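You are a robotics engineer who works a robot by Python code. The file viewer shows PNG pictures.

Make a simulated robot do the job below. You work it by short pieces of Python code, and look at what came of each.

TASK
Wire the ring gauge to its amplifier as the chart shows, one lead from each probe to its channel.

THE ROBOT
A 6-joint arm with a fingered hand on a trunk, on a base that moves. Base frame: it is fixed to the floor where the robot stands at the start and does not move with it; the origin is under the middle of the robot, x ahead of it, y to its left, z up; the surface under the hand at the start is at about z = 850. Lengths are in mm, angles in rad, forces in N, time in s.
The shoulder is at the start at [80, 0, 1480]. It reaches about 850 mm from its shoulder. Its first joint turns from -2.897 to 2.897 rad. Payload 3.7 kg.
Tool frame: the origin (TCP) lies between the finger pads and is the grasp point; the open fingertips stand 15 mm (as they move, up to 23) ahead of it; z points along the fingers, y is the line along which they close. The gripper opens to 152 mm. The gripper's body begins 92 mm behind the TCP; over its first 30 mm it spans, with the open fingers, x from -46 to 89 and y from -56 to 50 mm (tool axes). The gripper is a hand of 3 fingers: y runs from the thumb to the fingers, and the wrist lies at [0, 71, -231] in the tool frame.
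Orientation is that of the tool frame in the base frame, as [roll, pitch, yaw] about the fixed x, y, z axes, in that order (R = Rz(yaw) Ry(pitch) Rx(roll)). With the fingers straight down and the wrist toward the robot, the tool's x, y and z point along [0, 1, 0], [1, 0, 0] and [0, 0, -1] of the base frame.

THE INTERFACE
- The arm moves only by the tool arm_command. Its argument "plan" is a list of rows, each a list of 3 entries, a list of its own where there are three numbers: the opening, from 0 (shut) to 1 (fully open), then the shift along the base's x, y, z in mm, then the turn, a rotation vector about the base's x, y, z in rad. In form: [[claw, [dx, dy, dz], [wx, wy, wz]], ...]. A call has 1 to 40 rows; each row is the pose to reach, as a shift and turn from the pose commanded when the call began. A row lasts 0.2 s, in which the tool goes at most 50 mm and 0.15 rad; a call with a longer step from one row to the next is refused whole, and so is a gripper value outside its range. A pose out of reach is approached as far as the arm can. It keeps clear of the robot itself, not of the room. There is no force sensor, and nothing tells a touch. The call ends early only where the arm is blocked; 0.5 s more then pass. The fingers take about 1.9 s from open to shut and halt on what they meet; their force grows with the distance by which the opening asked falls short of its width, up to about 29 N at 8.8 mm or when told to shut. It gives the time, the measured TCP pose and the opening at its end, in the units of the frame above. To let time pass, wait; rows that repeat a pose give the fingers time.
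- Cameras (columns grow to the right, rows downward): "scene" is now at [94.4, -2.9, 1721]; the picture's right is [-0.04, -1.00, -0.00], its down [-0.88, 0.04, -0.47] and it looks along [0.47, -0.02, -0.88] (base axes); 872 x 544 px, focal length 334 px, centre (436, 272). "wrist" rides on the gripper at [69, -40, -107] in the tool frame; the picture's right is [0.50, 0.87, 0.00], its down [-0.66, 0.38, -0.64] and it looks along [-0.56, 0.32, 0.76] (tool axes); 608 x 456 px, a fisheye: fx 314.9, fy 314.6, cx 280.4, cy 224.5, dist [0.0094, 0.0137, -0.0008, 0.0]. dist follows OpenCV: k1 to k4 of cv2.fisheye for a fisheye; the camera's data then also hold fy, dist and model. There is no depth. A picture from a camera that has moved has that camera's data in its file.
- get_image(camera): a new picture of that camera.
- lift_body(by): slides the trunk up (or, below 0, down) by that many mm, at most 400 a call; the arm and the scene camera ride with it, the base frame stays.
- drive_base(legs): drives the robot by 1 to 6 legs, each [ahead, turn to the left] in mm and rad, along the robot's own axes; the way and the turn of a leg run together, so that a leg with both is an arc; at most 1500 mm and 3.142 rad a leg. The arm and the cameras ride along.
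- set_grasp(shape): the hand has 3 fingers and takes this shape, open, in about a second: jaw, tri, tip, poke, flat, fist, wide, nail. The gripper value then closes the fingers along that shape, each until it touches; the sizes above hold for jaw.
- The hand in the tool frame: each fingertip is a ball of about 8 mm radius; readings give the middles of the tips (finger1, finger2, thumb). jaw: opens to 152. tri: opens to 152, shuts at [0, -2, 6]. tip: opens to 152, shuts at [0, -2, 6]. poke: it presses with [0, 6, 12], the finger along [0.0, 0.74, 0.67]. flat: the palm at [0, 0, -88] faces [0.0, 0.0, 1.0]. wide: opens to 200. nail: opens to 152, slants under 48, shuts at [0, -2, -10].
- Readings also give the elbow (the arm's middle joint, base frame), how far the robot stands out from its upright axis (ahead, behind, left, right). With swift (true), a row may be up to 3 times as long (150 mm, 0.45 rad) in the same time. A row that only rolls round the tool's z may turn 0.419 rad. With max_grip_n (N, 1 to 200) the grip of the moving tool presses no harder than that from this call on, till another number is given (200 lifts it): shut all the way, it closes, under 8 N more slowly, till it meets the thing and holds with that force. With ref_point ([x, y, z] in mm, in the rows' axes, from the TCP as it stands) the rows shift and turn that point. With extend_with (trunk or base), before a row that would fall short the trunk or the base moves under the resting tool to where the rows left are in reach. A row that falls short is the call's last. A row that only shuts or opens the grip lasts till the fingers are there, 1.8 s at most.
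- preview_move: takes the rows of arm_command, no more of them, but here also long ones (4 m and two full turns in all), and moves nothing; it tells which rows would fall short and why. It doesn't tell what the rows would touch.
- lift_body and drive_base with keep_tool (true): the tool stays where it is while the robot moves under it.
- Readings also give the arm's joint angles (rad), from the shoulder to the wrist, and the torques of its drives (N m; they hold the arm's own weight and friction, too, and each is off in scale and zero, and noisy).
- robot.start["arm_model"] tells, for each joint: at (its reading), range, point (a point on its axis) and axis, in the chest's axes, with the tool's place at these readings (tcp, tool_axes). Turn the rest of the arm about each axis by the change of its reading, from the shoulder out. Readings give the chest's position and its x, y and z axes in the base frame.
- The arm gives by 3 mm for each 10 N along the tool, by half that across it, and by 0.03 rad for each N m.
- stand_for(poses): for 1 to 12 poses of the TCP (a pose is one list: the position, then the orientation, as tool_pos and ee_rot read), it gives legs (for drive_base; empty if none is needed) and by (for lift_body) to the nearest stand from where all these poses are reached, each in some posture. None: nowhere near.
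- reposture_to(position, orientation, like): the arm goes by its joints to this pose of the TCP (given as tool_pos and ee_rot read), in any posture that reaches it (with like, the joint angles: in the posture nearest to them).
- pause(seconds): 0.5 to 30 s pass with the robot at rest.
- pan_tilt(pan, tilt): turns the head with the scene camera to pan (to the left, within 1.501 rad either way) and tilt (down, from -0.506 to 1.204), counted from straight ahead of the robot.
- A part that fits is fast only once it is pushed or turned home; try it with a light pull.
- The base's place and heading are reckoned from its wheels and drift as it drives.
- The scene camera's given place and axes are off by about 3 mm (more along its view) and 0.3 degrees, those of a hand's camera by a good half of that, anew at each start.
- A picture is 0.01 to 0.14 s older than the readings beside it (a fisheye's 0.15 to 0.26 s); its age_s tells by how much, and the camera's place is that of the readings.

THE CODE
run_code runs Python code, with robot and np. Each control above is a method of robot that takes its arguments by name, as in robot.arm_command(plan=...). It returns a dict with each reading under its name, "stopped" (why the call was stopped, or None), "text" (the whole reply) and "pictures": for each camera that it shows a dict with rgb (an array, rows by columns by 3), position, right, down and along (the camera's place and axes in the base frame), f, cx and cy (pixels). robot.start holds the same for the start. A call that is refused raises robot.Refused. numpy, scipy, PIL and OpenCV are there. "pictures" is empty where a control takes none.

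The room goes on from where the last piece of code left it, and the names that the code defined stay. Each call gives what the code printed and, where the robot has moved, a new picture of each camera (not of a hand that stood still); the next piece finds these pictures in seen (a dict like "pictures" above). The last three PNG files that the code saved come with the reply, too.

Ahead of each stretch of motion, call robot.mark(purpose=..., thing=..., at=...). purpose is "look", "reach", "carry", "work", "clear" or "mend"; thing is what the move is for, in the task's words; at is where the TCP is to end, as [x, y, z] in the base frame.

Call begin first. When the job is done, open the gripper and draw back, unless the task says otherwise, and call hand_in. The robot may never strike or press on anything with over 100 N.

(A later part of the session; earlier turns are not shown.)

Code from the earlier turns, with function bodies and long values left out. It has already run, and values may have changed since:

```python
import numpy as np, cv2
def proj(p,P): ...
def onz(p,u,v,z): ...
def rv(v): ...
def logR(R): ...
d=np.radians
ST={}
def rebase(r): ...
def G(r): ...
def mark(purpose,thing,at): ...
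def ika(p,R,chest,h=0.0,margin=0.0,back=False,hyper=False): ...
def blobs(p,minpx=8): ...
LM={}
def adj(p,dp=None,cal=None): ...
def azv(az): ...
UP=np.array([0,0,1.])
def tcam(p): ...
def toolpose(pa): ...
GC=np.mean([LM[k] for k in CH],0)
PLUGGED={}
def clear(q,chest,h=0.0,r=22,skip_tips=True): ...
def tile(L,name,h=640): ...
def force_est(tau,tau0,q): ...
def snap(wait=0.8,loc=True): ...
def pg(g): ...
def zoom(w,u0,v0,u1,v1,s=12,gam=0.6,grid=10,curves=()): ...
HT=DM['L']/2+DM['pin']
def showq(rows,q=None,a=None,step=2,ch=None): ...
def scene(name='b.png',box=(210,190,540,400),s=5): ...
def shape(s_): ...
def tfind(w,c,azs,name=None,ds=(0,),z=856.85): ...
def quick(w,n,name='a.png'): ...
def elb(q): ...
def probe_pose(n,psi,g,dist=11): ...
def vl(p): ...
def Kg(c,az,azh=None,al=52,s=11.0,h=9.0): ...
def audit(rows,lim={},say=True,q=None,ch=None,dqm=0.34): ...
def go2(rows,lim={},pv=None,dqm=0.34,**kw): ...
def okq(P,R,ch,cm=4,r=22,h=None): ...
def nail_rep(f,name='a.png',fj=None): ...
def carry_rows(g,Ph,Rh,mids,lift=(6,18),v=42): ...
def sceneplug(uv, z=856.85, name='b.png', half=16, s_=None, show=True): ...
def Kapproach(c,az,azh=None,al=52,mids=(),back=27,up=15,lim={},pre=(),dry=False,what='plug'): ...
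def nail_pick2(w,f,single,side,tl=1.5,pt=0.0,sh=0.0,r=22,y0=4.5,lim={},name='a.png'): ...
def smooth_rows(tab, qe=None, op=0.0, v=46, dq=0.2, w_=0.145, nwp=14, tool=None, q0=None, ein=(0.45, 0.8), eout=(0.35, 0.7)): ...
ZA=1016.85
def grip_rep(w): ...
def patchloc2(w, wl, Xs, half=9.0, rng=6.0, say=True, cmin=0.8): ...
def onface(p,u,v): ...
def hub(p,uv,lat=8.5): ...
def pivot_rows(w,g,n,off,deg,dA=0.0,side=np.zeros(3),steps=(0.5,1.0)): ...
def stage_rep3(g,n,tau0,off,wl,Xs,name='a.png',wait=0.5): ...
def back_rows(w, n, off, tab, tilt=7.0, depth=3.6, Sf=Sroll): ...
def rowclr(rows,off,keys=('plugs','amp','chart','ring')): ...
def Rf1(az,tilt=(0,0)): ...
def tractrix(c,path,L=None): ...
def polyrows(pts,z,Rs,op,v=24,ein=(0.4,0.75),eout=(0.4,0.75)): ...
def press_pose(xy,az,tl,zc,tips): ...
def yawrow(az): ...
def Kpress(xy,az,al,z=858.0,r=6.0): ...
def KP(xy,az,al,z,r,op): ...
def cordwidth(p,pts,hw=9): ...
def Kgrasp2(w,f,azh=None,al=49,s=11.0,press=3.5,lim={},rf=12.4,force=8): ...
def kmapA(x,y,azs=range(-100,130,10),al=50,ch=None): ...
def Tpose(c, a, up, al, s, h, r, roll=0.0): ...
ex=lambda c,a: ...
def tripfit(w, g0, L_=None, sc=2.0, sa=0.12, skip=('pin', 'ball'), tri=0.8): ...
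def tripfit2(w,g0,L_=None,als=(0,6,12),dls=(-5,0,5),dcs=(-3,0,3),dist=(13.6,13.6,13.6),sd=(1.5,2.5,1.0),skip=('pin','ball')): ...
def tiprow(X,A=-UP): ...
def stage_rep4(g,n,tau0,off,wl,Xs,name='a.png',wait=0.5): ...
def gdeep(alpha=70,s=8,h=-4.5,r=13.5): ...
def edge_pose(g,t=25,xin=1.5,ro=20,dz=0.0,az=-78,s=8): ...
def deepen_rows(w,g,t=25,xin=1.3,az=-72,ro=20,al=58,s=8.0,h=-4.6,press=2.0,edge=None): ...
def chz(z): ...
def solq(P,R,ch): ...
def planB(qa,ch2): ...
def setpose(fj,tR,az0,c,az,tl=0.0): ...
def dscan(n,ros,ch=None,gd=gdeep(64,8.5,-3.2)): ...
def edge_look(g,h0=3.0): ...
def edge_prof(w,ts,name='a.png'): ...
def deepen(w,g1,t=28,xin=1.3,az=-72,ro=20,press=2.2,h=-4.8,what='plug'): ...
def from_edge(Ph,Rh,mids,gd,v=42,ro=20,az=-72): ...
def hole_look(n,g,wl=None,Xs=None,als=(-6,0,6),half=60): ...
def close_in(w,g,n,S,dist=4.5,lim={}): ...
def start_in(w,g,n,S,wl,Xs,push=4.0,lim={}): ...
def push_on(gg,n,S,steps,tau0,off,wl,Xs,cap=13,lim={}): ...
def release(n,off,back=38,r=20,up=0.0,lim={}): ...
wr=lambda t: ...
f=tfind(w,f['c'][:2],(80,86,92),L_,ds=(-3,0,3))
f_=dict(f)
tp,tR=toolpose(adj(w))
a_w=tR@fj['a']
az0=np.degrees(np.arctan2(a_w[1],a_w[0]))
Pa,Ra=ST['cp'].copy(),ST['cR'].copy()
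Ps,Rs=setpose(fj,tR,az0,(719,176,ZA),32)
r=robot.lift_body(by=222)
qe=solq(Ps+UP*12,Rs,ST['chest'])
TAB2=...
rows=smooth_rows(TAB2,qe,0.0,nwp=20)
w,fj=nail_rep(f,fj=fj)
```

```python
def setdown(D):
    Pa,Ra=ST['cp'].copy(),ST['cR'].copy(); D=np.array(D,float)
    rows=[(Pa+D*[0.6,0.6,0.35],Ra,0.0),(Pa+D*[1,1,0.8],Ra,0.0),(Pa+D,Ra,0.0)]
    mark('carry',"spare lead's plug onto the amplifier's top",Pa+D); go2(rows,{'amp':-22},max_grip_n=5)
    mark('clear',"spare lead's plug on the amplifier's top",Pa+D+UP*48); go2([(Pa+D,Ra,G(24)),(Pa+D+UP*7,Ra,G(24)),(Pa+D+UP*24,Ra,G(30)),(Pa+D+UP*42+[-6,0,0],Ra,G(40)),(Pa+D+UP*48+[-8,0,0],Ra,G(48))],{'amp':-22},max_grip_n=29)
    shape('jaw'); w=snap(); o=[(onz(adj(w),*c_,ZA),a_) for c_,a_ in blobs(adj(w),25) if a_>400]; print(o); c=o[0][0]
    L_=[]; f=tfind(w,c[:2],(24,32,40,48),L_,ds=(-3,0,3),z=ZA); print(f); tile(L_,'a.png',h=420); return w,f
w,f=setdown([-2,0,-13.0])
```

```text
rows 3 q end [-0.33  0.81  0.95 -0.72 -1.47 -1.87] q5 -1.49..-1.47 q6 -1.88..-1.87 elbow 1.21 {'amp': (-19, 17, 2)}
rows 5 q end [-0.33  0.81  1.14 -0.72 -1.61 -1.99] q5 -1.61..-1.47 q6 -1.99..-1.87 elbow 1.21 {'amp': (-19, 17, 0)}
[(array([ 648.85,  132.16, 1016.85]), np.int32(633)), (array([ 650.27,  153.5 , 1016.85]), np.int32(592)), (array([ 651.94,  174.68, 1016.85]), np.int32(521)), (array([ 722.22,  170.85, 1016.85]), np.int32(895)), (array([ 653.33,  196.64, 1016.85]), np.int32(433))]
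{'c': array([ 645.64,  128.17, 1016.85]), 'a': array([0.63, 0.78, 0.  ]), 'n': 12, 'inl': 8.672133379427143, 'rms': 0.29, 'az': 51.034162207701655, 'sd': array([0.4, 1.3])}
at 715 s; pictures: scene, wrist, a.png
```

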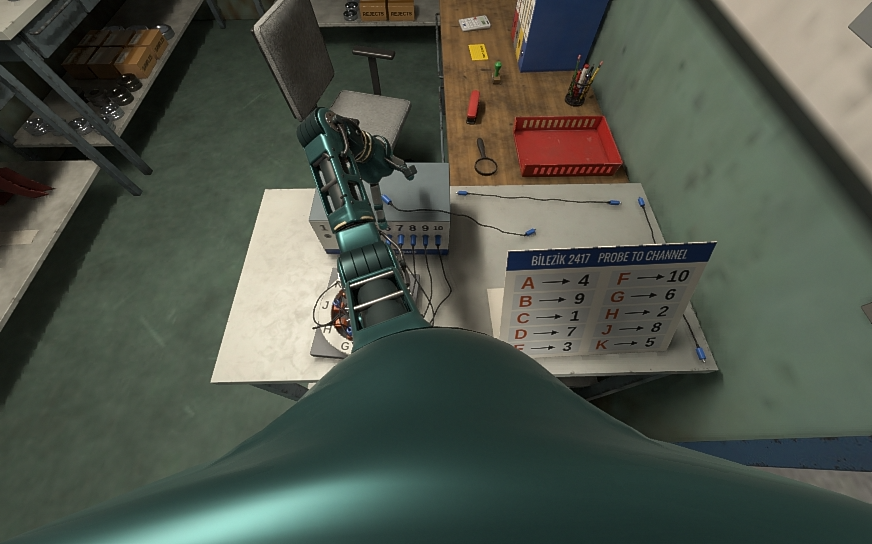

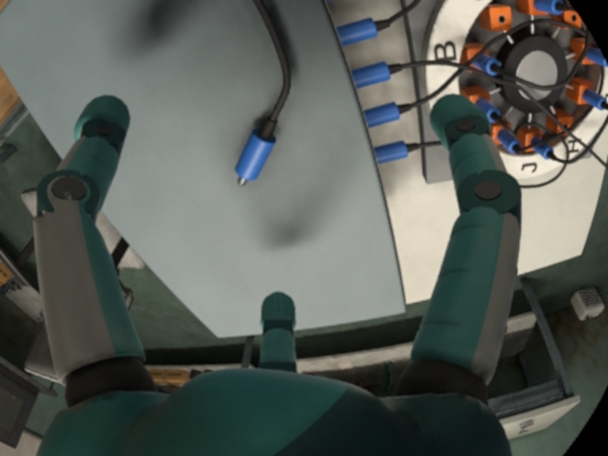

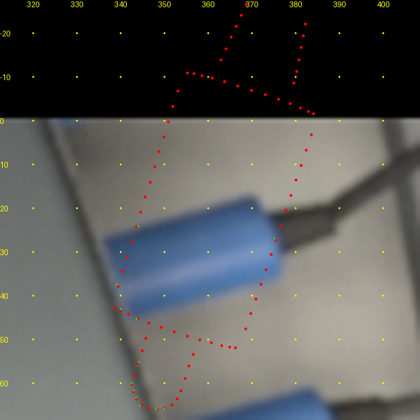

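```python
L_=[]; f=tfind(w,(722.2,170.9),(24,32,40,48),L_,ds=(-3,0,3),z=ZA); print(f); f0=dict(f); c=f['c'].copy(); az=f['az']
mids=((0.3,(702,162,1088),G(55)),(0.7,(695,153,1078),G(22)))
rows=Kapproach(c,az,az-3,50,mids=mids,dry=True)
w,f=Kapproach(c,az,az-3,50,mids=mids,what="spare lead's plug on the amplifier's top")
```

```text
{'c': array([ 721.79,  170.78, 1016.85]), 'a': array([0.78, 0.62, 0.  ]), 'n': 75, 'inl': 66.41865550152404, 'rms': 0.38, 'az': 38.30142707682786, 'sd': array([0.1, 0.4])}
Traceback (most recent call last):
  File "code551", line 3, in <module>
    rows=Kapproach(c,az,az-3,50,mids=mids,dry=True)
  File "code232", line 5, in Kapproach
    ql=okq(Pl,Rk,ST['chest'],cm=-50); assert ql is not None,'look pose'
                                             ^^^^^^^^^^^^^^
AssertionError: look pose
at 715 s; pictures: none, as the robot has not moved
```

```python
rows=Kapproach(c,az,az-6,51,mids=mids,back=24,up=13,dry=True)
w,f=Kapproach(c,az,az-6,51,mids=mids,back=24,up=13,what="spare lead's plug on the amplifier's top")
```

```text
0 [ 708.  178. 1055.] [-0.32  0.78  1.2  -0.7  -1.62 -1.96] z [ 0.1  0.  -1. ] 
2 [ 711.  173. 1060.] [-0.27  0.69  1.37 -0.62 -1.63 -1.83] z [ 0.3  0.1 -1. ] 
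4 [ 710.  168. 1071.] [-0.22  0.61  1.55 -0.52 -1.65 -1.67] z [ 0.4  0.3 -0.9] 
6 [ 706.  164. 1084.] [-0.17  0.53  1.7  -0.4  -1.68 -1.5 ] z [ 0.5  0.4 -0.8] 
8 [ 702.  162. 1089.] [-0.12  0.48  1.77 -0.28 -1.7  -1.3 ] z [ 0.6  0.4 -0.7] 
10 [ 701.  161. 1083.] [-0.07  0.45  1.77 -0.14 -1.73 -1.09] z [ 0.6  0.5 -0.6] 
12 [ 699.  159. 1079.] [-0.03  0.43  1.77 -0.01 -1.76 -0.88] z [ 0.7  0.5 -0.5] 
14 [ 698.  156. 1077.] [ 0.    0.41  1.76  0.13 -1.79 -0.67] z [ 0.7  0.5 -0.5] 
16 [ 696.  154. 1077.] [ 0.03  0.4   1.76  0.27 -1.82 -0.45] z [ 0.8  0.5 -0.4] 
18 [ 695.  153. 1078.] [ 0.06  0.4   1.75  0.41 -1.85 -0.23] z [ 0.8  0.4 -0.4] 
20 [ 698.  153. 1072.] [ 0.08  0.43  1.68  0.55 -1.87 -0.01] z [ 0.8  0.4 -0.5] 
22 [ 702.  155. 1064.] [ 0.09  0.49  1.57  0.68 -1.9   0.19] z [ 0.7  0.4 -0.5] 
24 [ 705.  159. 1060.] [ 0.1   0.55  1.46  0.79 -1.92  0.37] z [ 0.7  0.4 -0.6] 
25 [ 705.  160. 1060.] [ 0.11  0.56  1.44  0.81 -1.93  0.4 ] z [ 0.7  0.4 -0.6] 
rows 26 q end [ 0.11  0.56  1.44  0.81 -1.93  0.4 ] q5 -1.93..-1.62 q6 -1.96..0.40 elbow 0.78 {'amp': (23, 23, 13)}
rows 26 q end [ 0.11  0.56  1.44  0.81 -1.93  0.4 ] q5 -1.93..-1.62 q6 -1.96..0.40 elbow 0.78 {'amp': (23, 23, 13)}
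{'c': array([ 722.68,  167.4 , 1016.85]), 'a': array([ 0.69,  0.72, -0.  ]), 'n': 23, 'inl': 19.93310773125984, 'rms': 0.46, 'az': 46.01298454644794, 'sd': array([0.3, 0.8])} cmd-tool [-1.61 -0.85 -2.55]
at 720 s; pictures: scene, wrist, a.png
```

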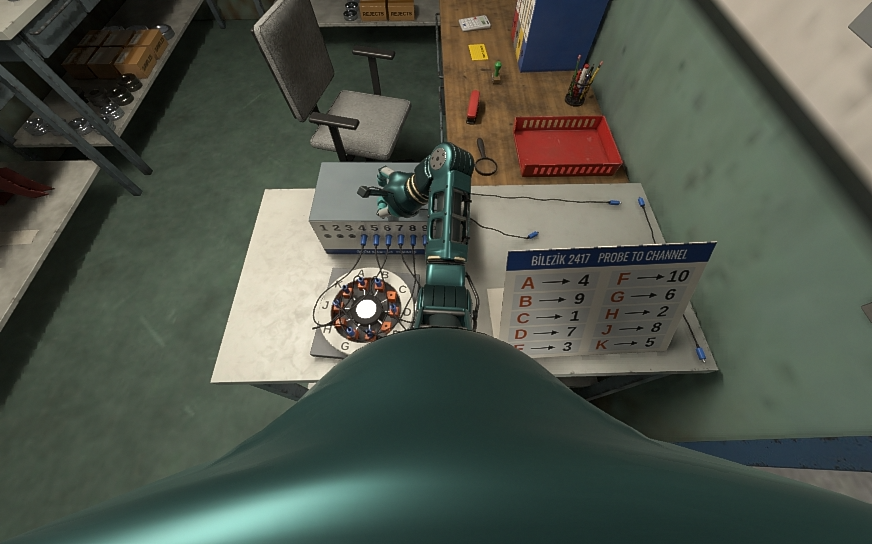

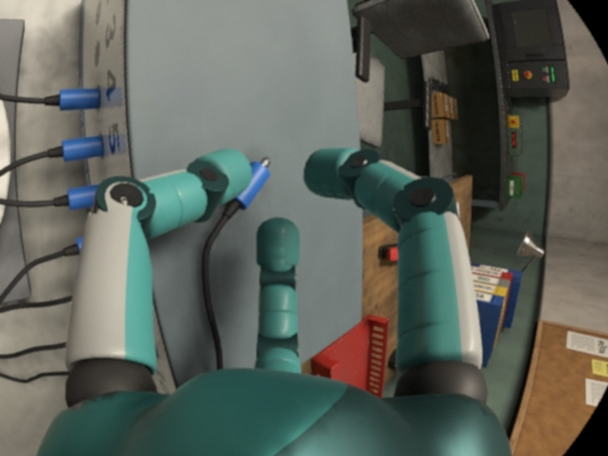

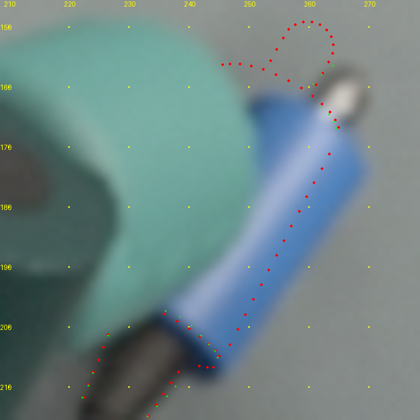

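```python
for k in range(2):
    w=snap(wait=0.4); c=onz(adj(w),253,186,ZA); L_=[]; f=tfind(w,c[:2],(32,38,44),L_,ds=(-3,0,3),z=ZA); print(f,'cmd-tool',ST['cp']-toolpose(adj(w))[0])
tile(L_,'a.png',h=420)
```

```text
{'c': array([ 724.71,  164.92, 1016.85]), 'a': array([ 0.8,  0.6, -0. ]), 'n': 60, 'inl': 51.6804898610309, 'rms': 0.37, 'az': 36.72450201554687, 'sd': array([0.2, 0.4])} cmd-tool [-1.61 -0.85 -2.55]
{'c': array([ 724.67,  164.94, 1016.85]), 'a': array([ 0.8,  0.6, -0. ]), 'n': 61, 'inl': 51.84587165300841, 'rms': 0.37, 'az': 36.81436696779398, 'sd': array([0.2, 0.4])} cmd-tool [-1.61 -0.85 -2.55]
at 720 s; pictures: a.png
```

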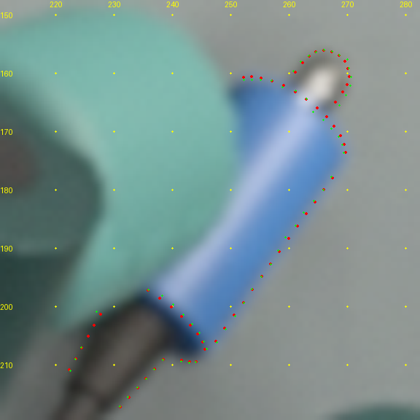

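```python
f['c'][:2]+=(-0.3,-0.2)
w,f2,g=Kgrasp2(w,f,azh=34,al=51,s=10.8,press=3.5,rf=13.8,force=7,lim={'amp':-12}); pg(g)
assert f2['n']>30 and 7<g['fingers'][1:,0].mean()+12.85<13 and g['h']<4.2
Ph,Rh=edge_pose(g,t=28,xin=1.0,ro=22,az=-71,dz=8,s=9)
rows=carry_rows(g,Ph,Rh,[(0.25,(714,140,1052)),(0.6,(655,68,1058)),(0.92,(636,18,1040))],lift=(6,16),v=38)
mark('carry',"spare lead's plug to the amplifier's top edge for a deeper grip",Ph); go2(rows,{'amp':-3},max_grip_n=7)
w,g1=edge_look(g); edge_prof(w,None,'b.png')
```

```text
rows 6 q end [ 0.1   0.6   1.22  0.78 -1.82  0.26] q5 -1.90..-1.82 q6 0.26..0.36 elbow 0.96 {'amp': (-3, 22, 4)}
cmd-tool [-0.38 -1.07 -3.22] c [ 723.59  165.7  1016.85] az 38.3 n 46 rms 0.41 fingers [  7.06  -1.69  17.78  -4.76 -13.56   2.05  -2.74  12.2    2.58] s=9.1 h=2.3
gap 21.3 r [11.04 15.62 14.6 ] z [3.  4.4 4.2] half 12.92
c [-6.07 -4.11  8.63] a [0.58 0.25 0.77] tip [ 6.91  1.56 25.99] rms 0.41 46 alpha 50.8 fing [  7.06  -1.71  17.78  -4.76 -13.56   2.04  -2.74  12.2    2.59]
rows 20 q end [-0.23  0.2   1.8  -0.4  -1.01  2.42] q5 -1.86..-1.01 q6 0.28..2.42 elbow 0.50 {'amp': (3, 22, 0)}
gap 19.1 r [13.96 16.28 15.42] z [4.3 4.9 4.7] half 13.56
scores [(37.6, 43), (37.5, 43), (37.4, 43), (37.4, 43), (37.3, 43), (34.3, 43)]
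c [-6.49 -3.93 10.54] a [0.69 0.26 0.68] tip [ 8.89  1.83 25.77] rms 0.47 54 alpha 42.9 fing [ 11.27  -1.9   19.3   -5.85 -13.73   3.84  -3.01  13.25   3.7 ]
   sd [0.7 1.1]
cmd-tool [ 1.04 -0.86 -0.97]
camera [  2.92  87.16 147.58]
at 726 s; pictures: scene, wrist, a.png, b.png
```

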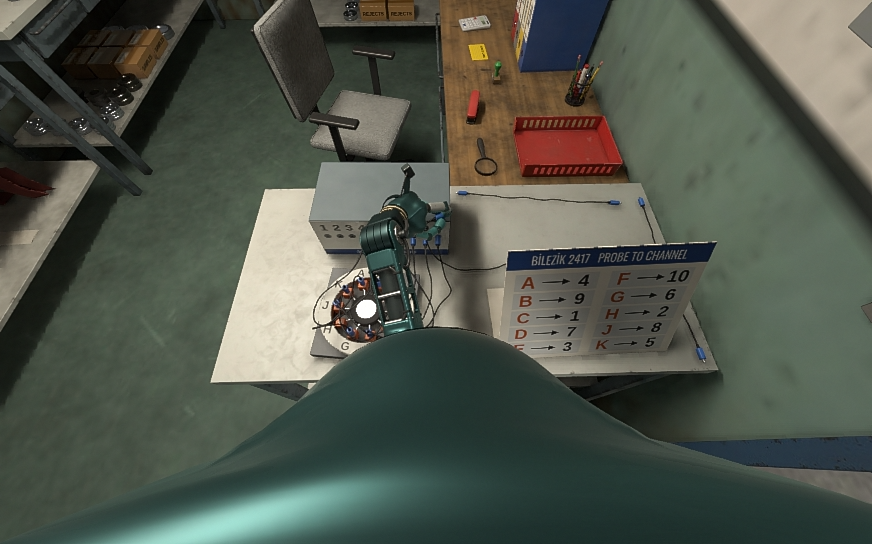

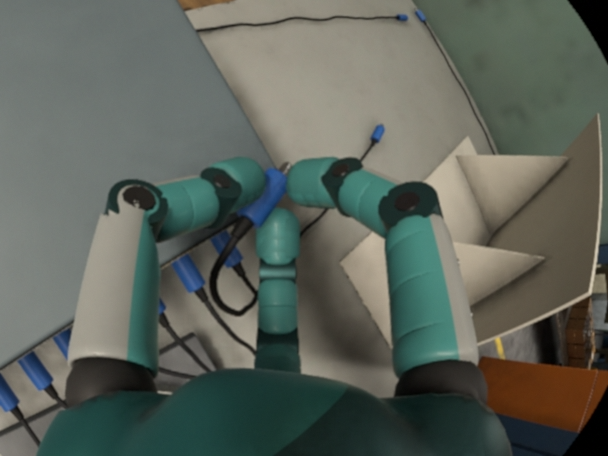

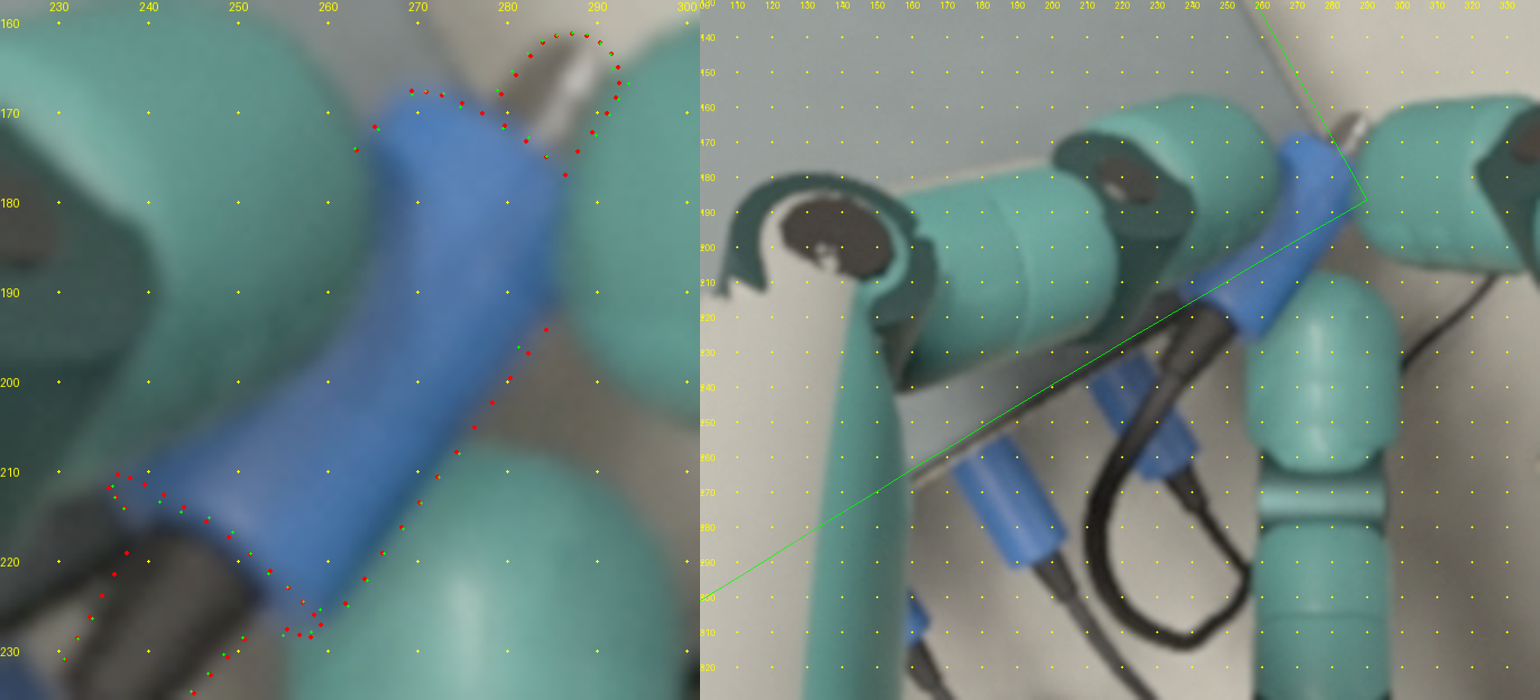

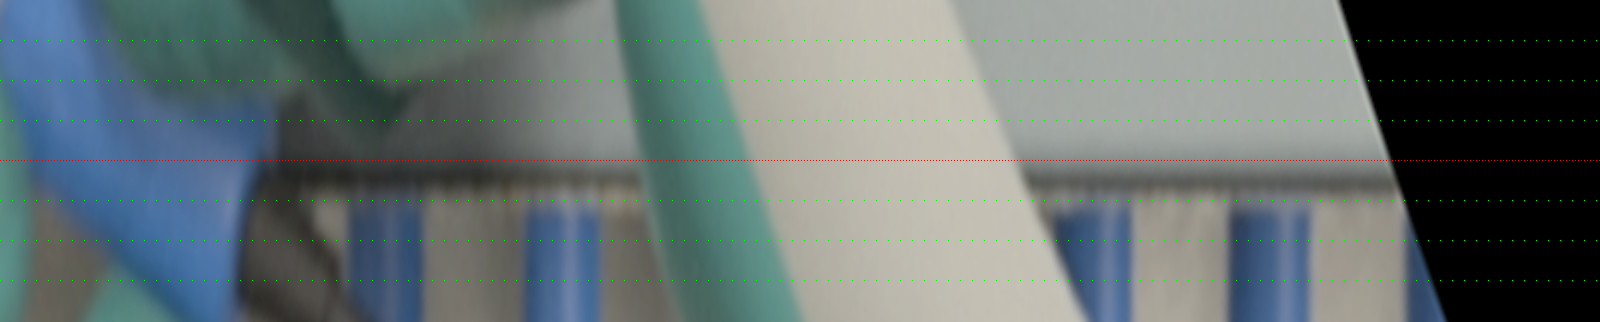

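```python
_dr=deepen_rows
def deepen(w,g1,t=28,xin=1.3,az=-72,ro=20,press=2.2,h=-4.8,what='plug'):
    rows,cc,A=deepen_rows(w,g1,t=t,xin=xin,az=az,ro=ro,press=press,h=h); tau0=ST['r']['joint torques']; dR=logR(rows[0][1]@ST['cR'].T); k=2
    if np.linalg.norm(dR)>0.13: rows[0]=(rows[0][0]+UP*1.0,rv(dR*0.6)@ST['cR'],rows[0][2])
    audit(rows,{'amp':-7},say=False); mark('work',what+': slide the fingers deeper round it',rows[-1][0])
    go2(rows[:k],{'amp':-7},max_grip_n=7); go2(rows[k:],{'amp':-7},max_grip_n=3)
    w=snap(); grip_rep(w); print('force',force_est(ST['r']['joint torques'],tau0,ST['q'])); tp,tR=toolpose(adj(w)); print('cmd-tool',ST['cp']-tp)
    L_=[]; f=tfind(w,cc,(az-8,az,az+8),L_,ds=(-3,0,3),z=ZA); print(f,cc); u_=rv(f['a']*d(ro))@UP
    fg=(w['tips']@tR.T+tp-f['c'])@np.stack([f['a'],np.cross(u_,f['a']),u_],1); print('fingers',fg.ravel(),'s %.1f h %.1f'%(fg[1:,0].mean()+12.85,fg[1:,2].mean()))
    tile(L_,'a.png',h=480); return w,f
w,f=deepen(w,g1,xin=0.3,ro=23,h=-5.3,az=-71,what="spare lead's plug")
```

```text
rows 2 q end [-0.16  0.2   1.84 -0.23 -1.04  2.4 ] q5 -1.04..-1.03 q6 2.40..2.41 elbow 0.59 {'amp': (2, 27, 1)}
rows 5 q end [-0.27  0.16  1.69 -0.59 -0.84  2.5 ] q5 -1.01..-0.84 q6 2.41..2.50 elbow 0.55 {'amp': (-4, 22, 3)}
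gap 17.7 r [13.12 15.9  15.22] z [3.9 4.4 5.2] half 13.78
force [ 3.21  0.33 -5.61]
cmd-tool [ 1.13 -0.99 -5.34]
{'c': array([ 654.89,   36.88, 1016.85]), 'a': array([ 0.34, -0.94,  0.  ]), 'n': 41, 'inl': 26.18230022335484, 'rms': 0.5, 'az': -70.05709203429473, 'sd': array([0.2, 0.5])} [ 654.09   37.62 1016.85]
fingers [  3.58  -0.13  15.84  -6.95 -13.41  -2.07  -5.56  14.11  -1.95] s 6.6 h -2.0
at 729 s; pictures: scene, wrist, a.png
```

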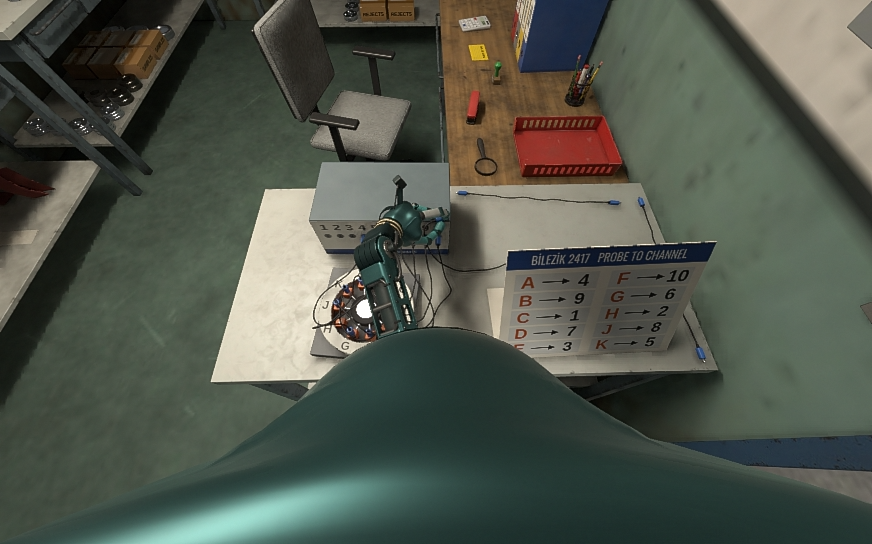

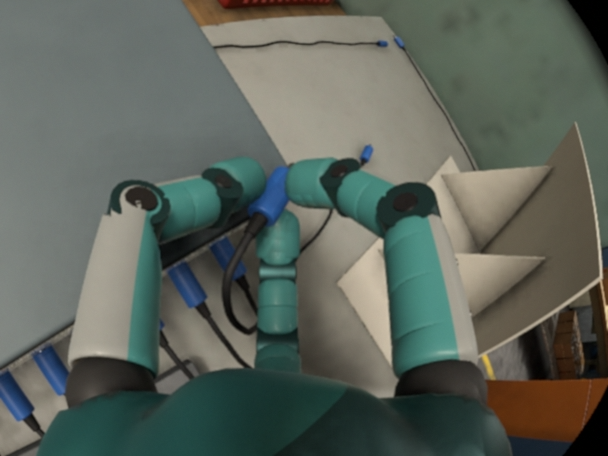

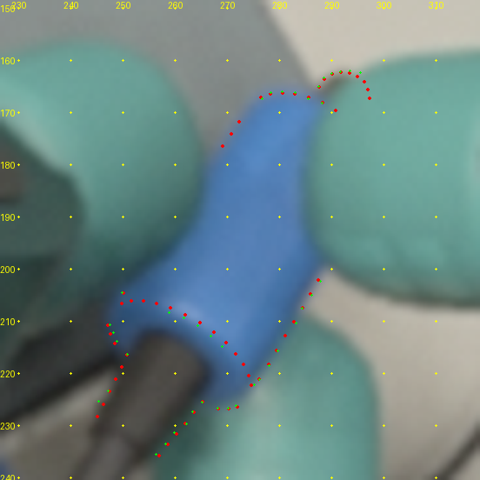

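```python
gd=gdeep(62,7.5,-2.2)
def pscan(n,psis,ch=None):
    ch=ST['chest'] if ch is None else ch
    for psi in psis:
        o=[]
        for dist,r in ((5,14.5),(-9.5,14.5),(-9.5,19.5)):
            P,R=probe_pose(n,psi,gd,dist); s=[q for q in ika(P,R,ch,ST['h'],margin=0.04) if abs(q[3])<2.2 and q[2]>0.2 and elb(q)>0.0 and q[4]<0]
            if not s: o.append('--'); continue
            c_=clear(s[0],ch,ST['h'],r=r); o.append('p%d/%d c%d a%d'%(*c_['plugs'],c_['chart'][0],c_['amp'][0])+(' q %s e%.2f'%(np.round(s[0][3:],2),elb(s[0])) if dist>0 else ''))
        print(n,psi,' | '.join(o))
pscan('C',range(-110,-10,10)); dscan('s1',range(-50,60,20),gd=gd)
```

```text
C -110 p18/28 c110 a84 q [ 0.62 -1.    2.92] e0.28 | p13/28 c106 a84 | p14/28 c106 a84
C -100 p15/28 c86 a66 q [ 0.77 -1.14  2.73] e0.35 | p10/28 c83 a66 | p9/28 c83 a66
C -90 p13/28 c67 a50 q [ 0.87 -1.28  2.58] e0.43 | p7/28 c65 a50 | p5/28 c65 a50
C -80 p11/28 c54 a36 q [ 0.95 -1.41  2.45] e0.51 | p5/28 c53 a36 | p2/28 c53 a36
C -70 p11/28 c50 a24 q [ 0.99 -1.53  2.33] e0.59 | p5/28 c50 a24 | p1/28 c50 a24
C -60 p12/23 c57 a16 q [ 1.02 -1.64  2.22] e0.67 | p6/23 c57 a16 | p2/23 c57 a16
C -50 p11/23 c65 a11 q [ 1.03 -1.75  2.1 ] e0.75 | p5/23 c65 a11 | p2/23 c65 a11
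C -40 p12/23 c77 a10 q [ 1.01 -1.84  1.98] e0.83 | p6/23 c77 a10 | p4/23 c77 a10
C -30 p14/23 c92 a12 q [ 0.98 -1.92  1.85] e0.91 | p9/23 c91 a12 | p7/23 c91 a12
C -20 -- | p12/23 c107 a15 | p12/23 c107 a15
s1 -50 p56/32 c313 r51/24 q [-0.55 -1.25  1.47] | p62/32 c314 r55/32 | p62/32 c314 r55/32
s1 -30 p52/32 c281 r58/32 q [-0.3  -1.13  1.42] | p57/29 c280 r60/32 | p56/29 c280 r60/32
s1 -10 p41/30 c260 r49/29 q [-0.02 -0.93  1.37] | p48/29 c259 r51/29 | p48/29 c259 r50/29
s1 10 p30/30 c250 r33/29 q [ 0.39 -0.69  1.19] | p37/32 c247 r36/29 | p37/32 c247 r35/29
s1 30 p16/31 c228 r19/29 q [ 1.1  -0.53  0.7 ] | p22/32 c225 r24/29 | p22/32 c225 r23/29
s1 50 p3/32 c209 r10/29 q [ 1.96 -0.64  0.05] | p5/32 c206 r19/29 | p5/32 c206 r18/29
at 729 s; pictures: none, as the robot has not moved
```

```python
psi=-98; SC=azv(d(psi)); Ph,Rh=probe_pose('C',psi,gd,15)
rows=from_edge(Ph,Rh,[(0.2,(628,30,1040)),(0.55,(565,110,1008)),(0.9,(517,165,945))],gd,ro=23,az=-71); showq(rows)
mark('carry','plug to probe C',Ph); go2(rows,{'amp':-7},max_grip_n=8)
w,g=hole_look('C',gd)
```

```text
0 [ 652.   41. 1017.] [-0.28  0.17  1.68 -0.6  -0.84  2.51] z [ 0.5 -0.7 -0.5] 
2 [ 652.   41. 1033.] [-0.28  0.17  1.73 -0.57 -0.88  2.47] z [ 0.5 -0.7 -0.5] 
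4 [ 629.   44. 1052.] [-0.24  0.1   1.95 -0.41 -0.92  2.5 ] z [ 0.5 -0.6 -0.6] 
6 [ 597.   66. 1049.] [-0.19  0.01  2.13 -0.18 -0.97  2.54] z [ 0.5 -0.4 -0.7] 
8 [ 562.  103. 1037.] [-0.16 -0.07  2.24  0.06 -1.03  2.59] z [ 0.5 -0.2 -0.8] 
10 [ 543.  138. 1022.] [-0.1  -0.08  2.25  0.3  -1.08  2.64] z [ 0.4  0.  -0.9] 
12 [524. 156. 993.] [-0.   -0.08  2.17  0.52 -1.14  2.68] z [ 0.3  0.2 -0.9] 
14 [509. 166. 961.] [ 0.09 -0.06  2.02  0.71 -1.18  2.71] z [ 0.1  0.4 -0.9] 
16 [512. 165. 940.] [ 0.14 -0.01  1.88  0.78 -1.19  2.73] z [ 0.1  0.5 -0.9] 
rows 17 q end [ 0.14 -0.01  1.88  0.78 -1.19  2.73] q5 -1.19..-0.84 q6 2.47..2.73 elbow 0.29 {'amp': (-5, 22, 0), 'ring': (27, 17, 16), 'plugs': (21, 28, 16)}
['C']
gap 14.6 r [10.96 15.26 14.21] z [3.7 6.1 6. ] half 12.74
scores [(37.9, 61), (37.8, 61), (37.8, 61), (37.7, 61), (37.7, 61), (37.7, 61)]
c [-2.03 -0.5   9.96] a [0.44 0.21 0.87] tip [ 7.87  4.23 29.49] rms 0.47 47 alpha 60.7 fing [  0.88   0.18  14.37  -6.42 -12.61  -2.7   -5.67  12.85  -2.89]
[1.2 1.3]
tip: depth -15.80  right 1.19  down/near -0.80 | tilt 1.6 -2.3 deg | cmd-tool [-0.51  0.93 -2.04]
at 734 s; pictures: scene, wrist, a.png
```

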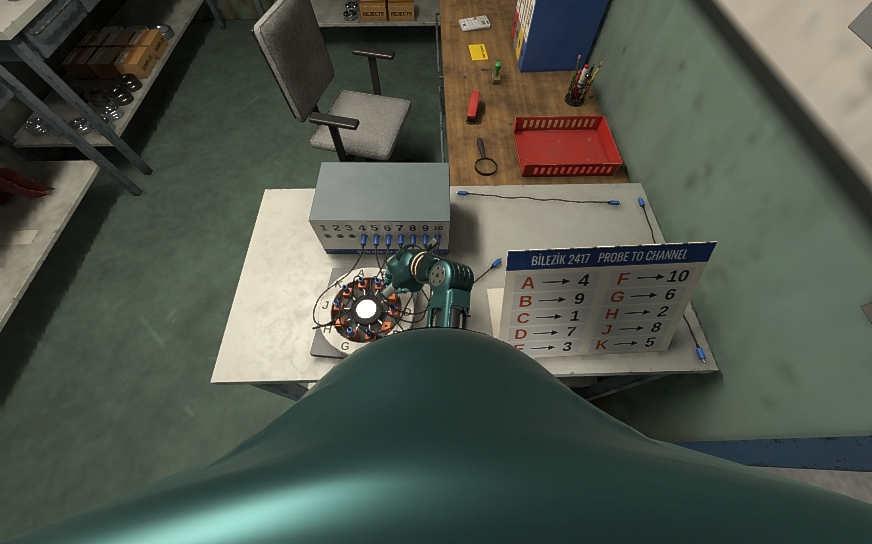

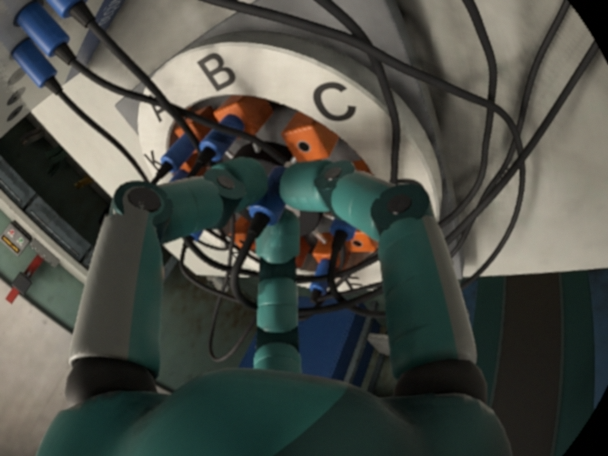

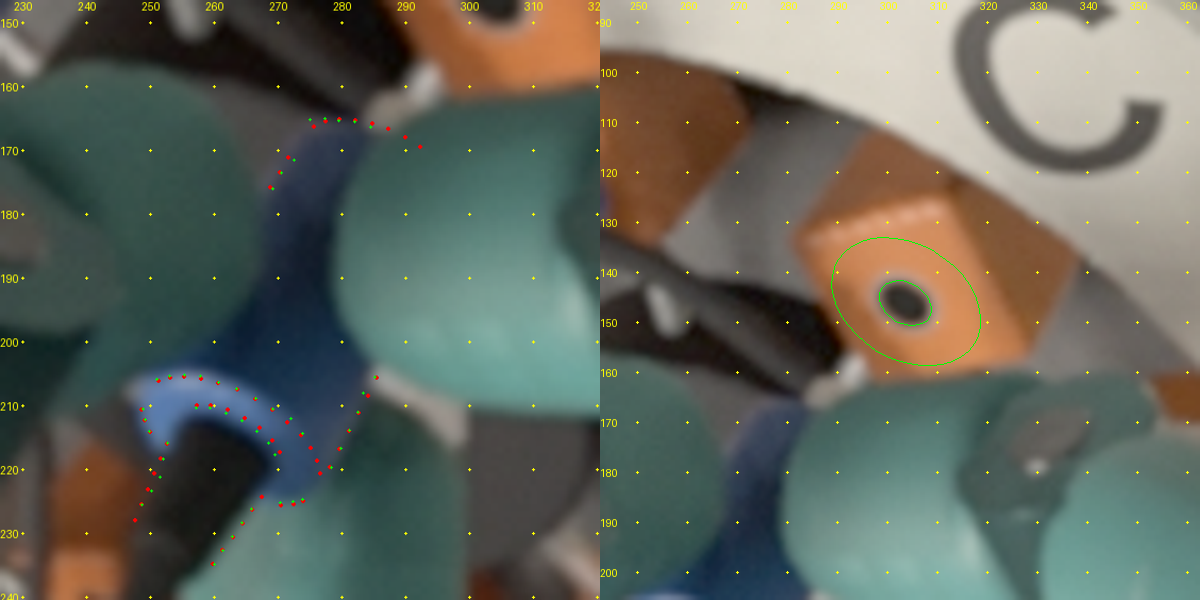

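```python
def letter(n): return (LM[n]+(LM[n]-GC)*[1,1,0]/np.linalg.norm((LM[n]-GC)[:2])*28-UP*2,UP)
wl=w; Xs=[letter('C'),letter('B')]
close_in(w,g,'C',SC); w,g=hole_look('C',g,wl,Xs,als=(-3,0,4),half=40)
def ballchk(w,g,name='b.png'):
    tc=tcam(w); b=g['c']+g['a']*(HT-2.55); m=proj(tc,b); rr=2.55*315/np.linalg.norm(b-tc['position']); print('ball',m,rr); th=np.linspace(0,2*np.pi,40)
    zoom(w,264,146,308,182,s=14,gam=0.6,curves=[(m+rr*np.stack([np.cos(th),np.sin(th)],1),(0,255,0))],grid=5).save(name)
ballchk(w,g)
```

```text
rows 3 q end [ 0.15  0.01  1.81  0.81 -1.2   2.72] q5 -1.21..-1.20 q6 2.72..2.73 elbow 0.39 {'ring': (15, 17, 2), 'plugs': (15, 28, 2)}
['C']
[525.7 146.4 894.3] corr 0.98 [1.   2.75]
[568.6 189.7 894.2] corr 1.00 [1.   2.75]
loc ['C', '_0', '_1'] [-0.89 -2.44 -0.09] [-0.8  0.6  0.8] res [0.03 0.18 0.07]
gap 14.5 r [10.96 15.26 14.21] z [3.7 6.1 6. ] half 12.74
scores [(39.6, 63), (39.6, 63), (39.6, 63), (39.6, 63), (39.6, 63), (39.5, 63)]
c [-2.09 -0.96  9.73] a [0.42 0.19 0.89] tip [ 7.25  3.24 29.65] rms 0.36 46 alpha 62.8 fing [  0.66  -0.19  14.54  -6.09 -12.95  -2.77  -5.14  12.51  -2.97]
[1.2 1.2]
tip: depth -4.42  right -0.06  down/near -0.52 | tilt -2.0 -0.8 deg | cmd-tool [-0.26  1.59 -1.32]
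ball [288.91 165.97] 5.097603527308088
at 740 s; pictures: scene, wrist, a.png, b.png
```

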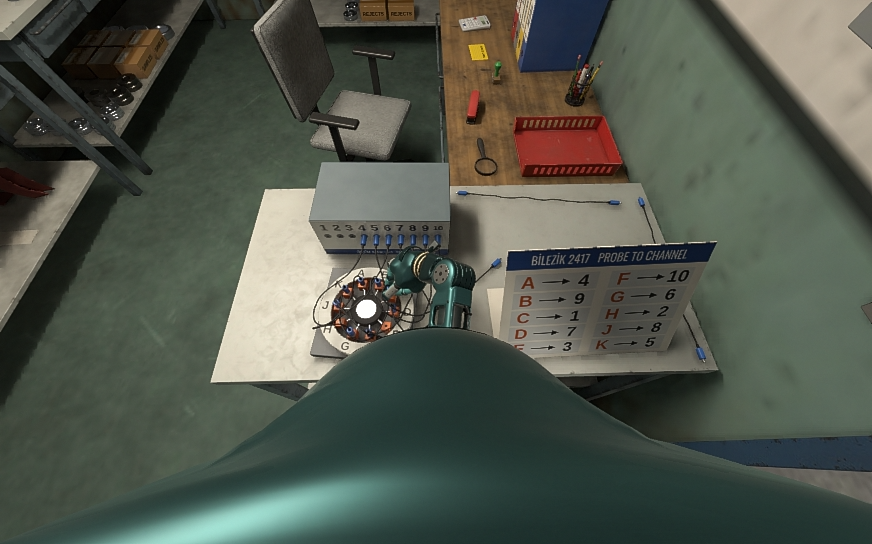

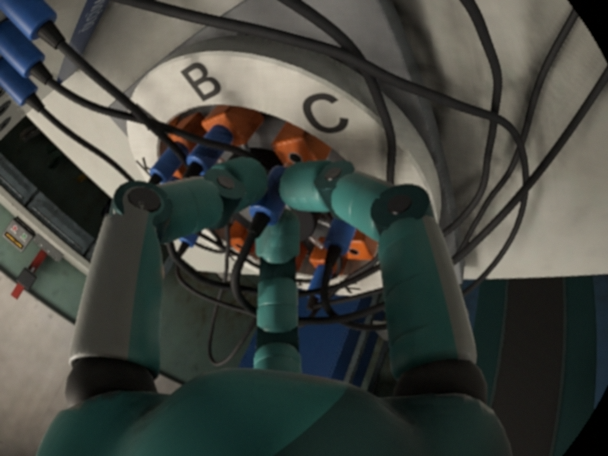

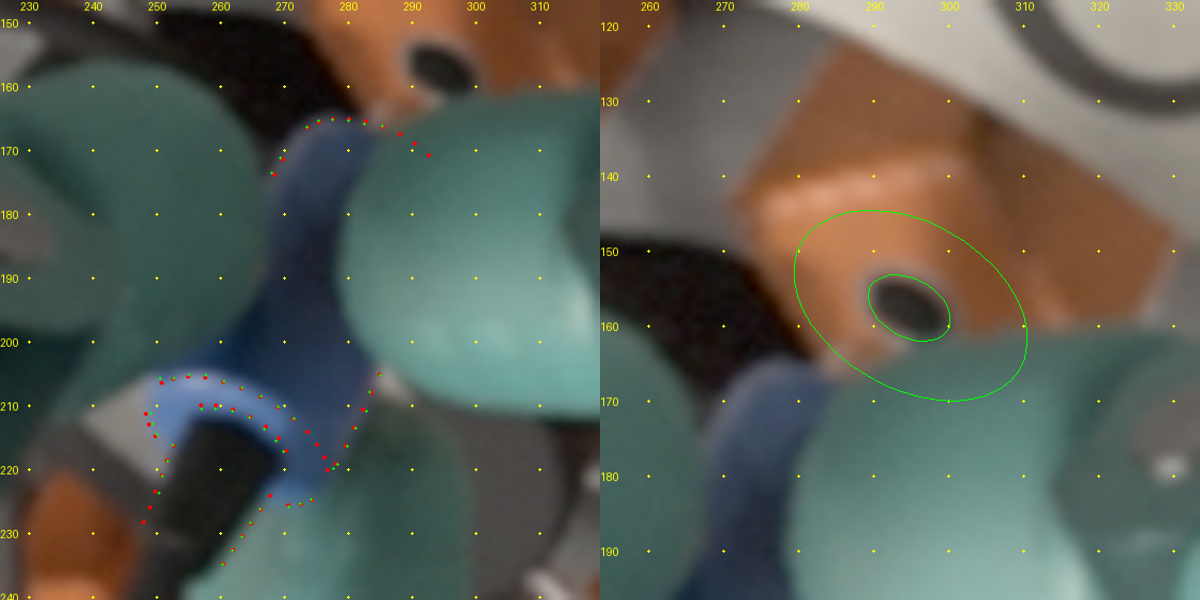

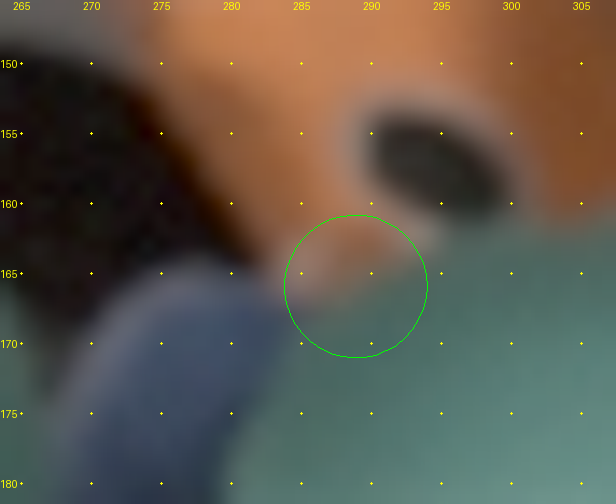

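```python
c_free,az_free,s_=sceneplug((496,263))
wl=w; w,gg,tau0,off=start_in(w,g,'C',SC,wl,Xs)
```

```text
scene plug [ 611.4 -117.9  856.9] az -47
ray [-0.38  0.65 -0.65] turn [-2.   0.8  0. ]
rows 5 q end [ 0.13  0.01  1.79  0.77 -1.18  2.72] q5 -1.21..-1.18 q6 2.72..2.73 elbow 0.39 {'ring': (6, 17, 4), 'plugs': (12, 28, 4)}
dp [-1.1  -1.65 -0.05] force [ 4.65 -1.05 -0.01] lag [ 1.68 -0.29  0.63]
gap 13.2 r [10.07 14.41 14.21] z [4.4 6.3 6. ] half 12.21
fingers from hole [-17.18  13.18   1.18 -24.2   -4.73  10.97 -23.29  -1.32 -13.19]
scores [(43.7, 62), (43.7, 62), (43.7, 62), (43.7, 62), (43.7, 62), (43.7, 62)]
c [-2.77 -0.68  9.99] a [0.42 0.19 0.89] tip [ 6.73  3.54 29.83] rms 0.38 47 alpha 62.4 fing [  1.01   0.9   13.94  -5.99 -11.29  -2.44  -5.12  13.11  -2.41]
[1.2 1.3]
slip 0.0
tip: depth 4.21  right -0.76  down/near 0.18 | tilt -0.0 0.1 deg | cmd-tool [-0.88  1.89 -3.  ]
at 747 s; pictures: scene, wrist, a.png
```

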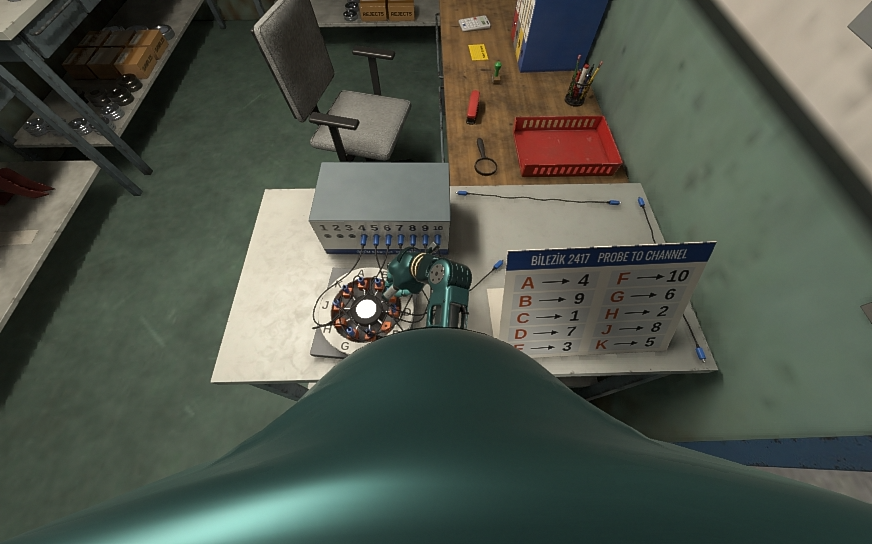

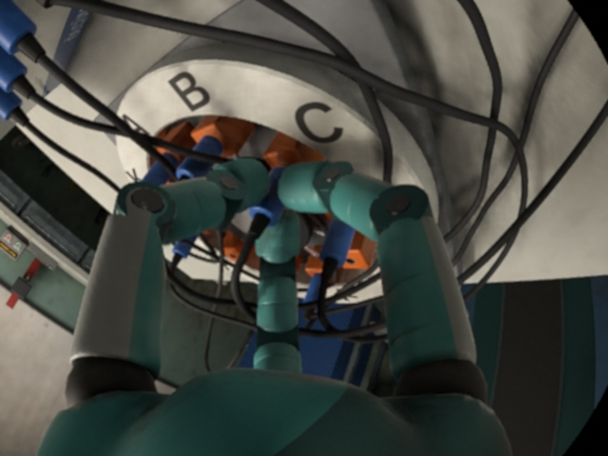

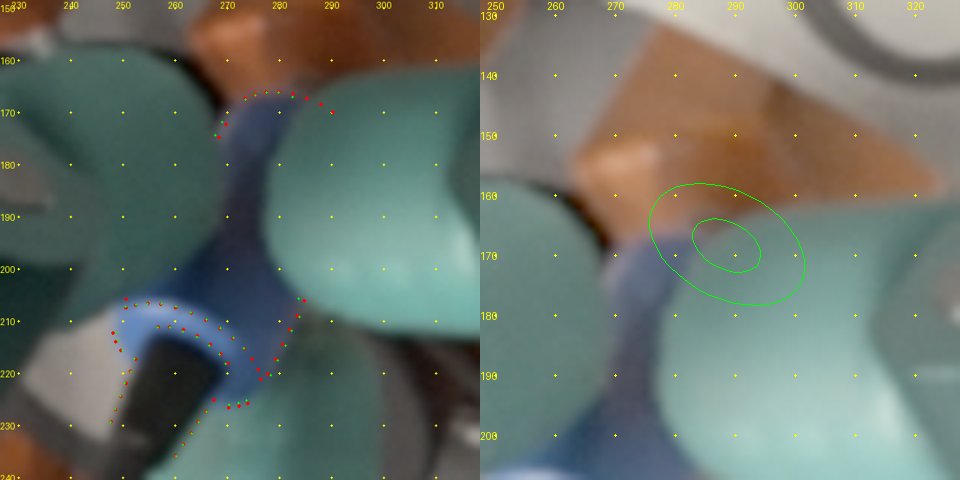

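```python
w,gg=push_on(gg,'C',SC,((2.5,0.5),(6,0.7),(9.5,0.7),(13,0.6)),tau0,off,wl,Xs,cap=13,lim={'ring':-14})
```

```text
rows 4 q end [ 0.12  0.01  1.75  0.78 -1.15  2.69] q5 -1.17..-1.15 q6 2.69..2.72 elbow 0.39 {'gauge': (17, 17, 3), 'ring': (-7, 17, 3), 'plugs': (10, 28, 3)}
dp [-0.31 -0.05 -0.15] force [15.8  -3.99 -1.44] lag [ 7.5  -1.29  0.66]
gap 13.4 r [ 9.24 14.41 12.9 ] z [3.1 6.3 5.9] half 11.78
fingers from hole [-11.55  13.31   1.65 -16.97  -4.37  10.81 -15.86  -0.02 -12.31]
scores [(39.6, 61), (39.6, 61), (39.6, 61), (39.5, 61), (39.5, 61), (39.5, 61)]
c [-3.47 -0.71  9.35] a [0.44 0.2  0.88] tip [ 6.37  3.69 28.98] rms 0.31 44 alpha 61.2 fing [  0.57   0.53  14.04  -5.17 -11.    -2.09  -3.9   12.5   -1.05]
[1.1 1.5]
slip -0.9
tip: depth 10.50  right -0.29  down/near 0.11 | tilt 1.0 -0.2 deg | cmd-tool [-0.91  2.88 -8.82]
at 749 s; pictures: scene, wrist, a.png
```

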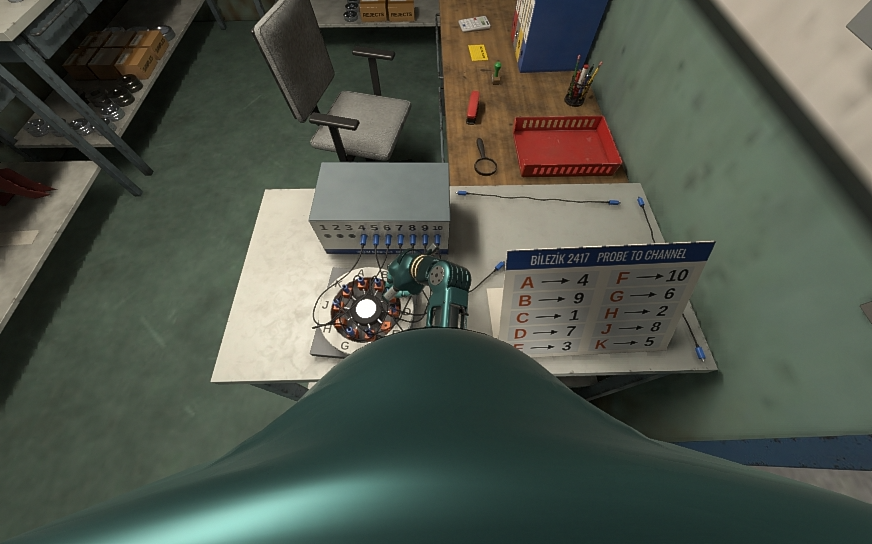

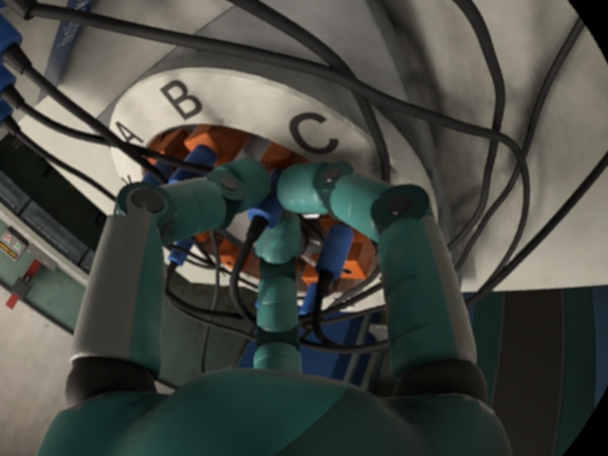

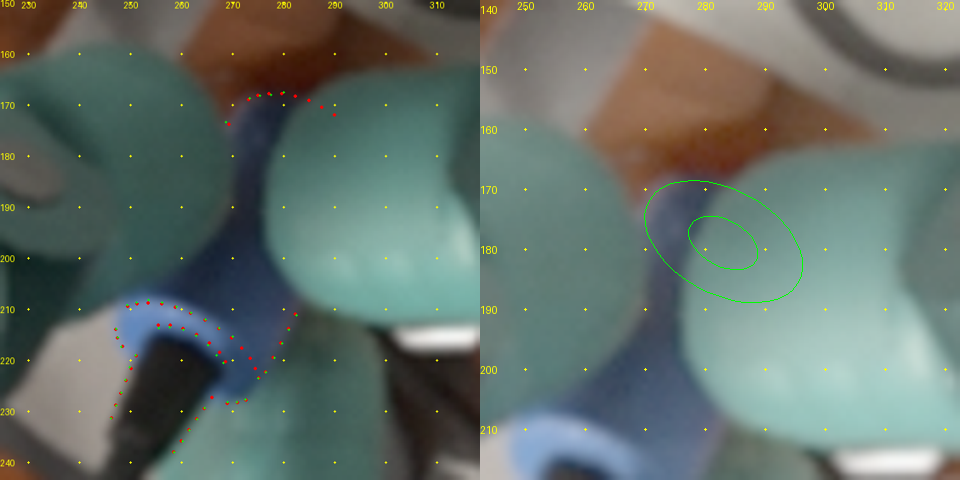

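```python
release('C',off,back=42,up=10,r=19.5); w=snap(); patchloc2(w,wl,Xs,say=False); hh=quick(w,'C'); PLUGGED['C']=(LM['C'].copy(),UP.copy())
c,az,s_=sceneplug((499,265)); zoom(s_,420,220,540,320,s=8,gam=0.9,grid=10).save('b.png')
for azh in (-50,-56,-62,-68,-74):
    P,R=Kg(c,az,azh,51); q=okq(P,R,ST['chest'],cm=-50); print(azh,None if q is None else (np.round(q,2),{k:v for k,v in clear(q,ST['chest'],ST['h']).items() if v[0]<60}))
```

```text
rows 5 q end [ 0.18  0.05  1.94  0.75 -1.35  2.82] q5 -1.35..-1.15 q6 2.70..2.82 elbow 0.40 {'gauge': (19, 17, 0), 'ring': (-5, 17, 0), 'plugs': (10, 28, 1)}
C: tip depth 10.2 right -0.0 down -0.1; tilt right 0.9 down -1.0; rms 0.29 n 69 [0.8 1. ]
scene plug [ 591.  -105.6  856.9] az -44
-50 (array([ 0.32,  0.06,  1.48,  0.38, -0.88,  1.15]), {'amp': (31, 34), 'chart': (12, 13), 'table': (14, 24), 'stand': (53, 28), 'plugs': (42, 34)})
-56 (array([ 0.27,  0.07,  1.47,  0.25, -0.83,  1.35]), {'amp': (25, 34), 'chart': (27, 13), 'table': (14, 24), 'stand': (56, 28), 'plugs': (40, 35)})
-62 (array([ 0.22,  0.09,  1.44,  0.11, -0.79,  1.56]), {'amp': (22, 34), 'chart': (41, 13), 'table': (14, 24), 'stand': (59, 28), 'plugs': (38, 35)})
-68 (array([ 0.17,  0.12,  1.41, -0.03, -0.78,  1.78]), {'amp': (19, 35), 'chart': (54, 13), 'table': (14, 24), 'plugs': (38, 35)})
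-74 (array([ 0.13,  0.16,  1.36, -0.17, -0.78,  1.98]), {'amp': (14, 35), 'table': (14, 24), 'plugs': (30, 32)})
at 751 s; pictures: scene, wrist, a.png, b.png
```

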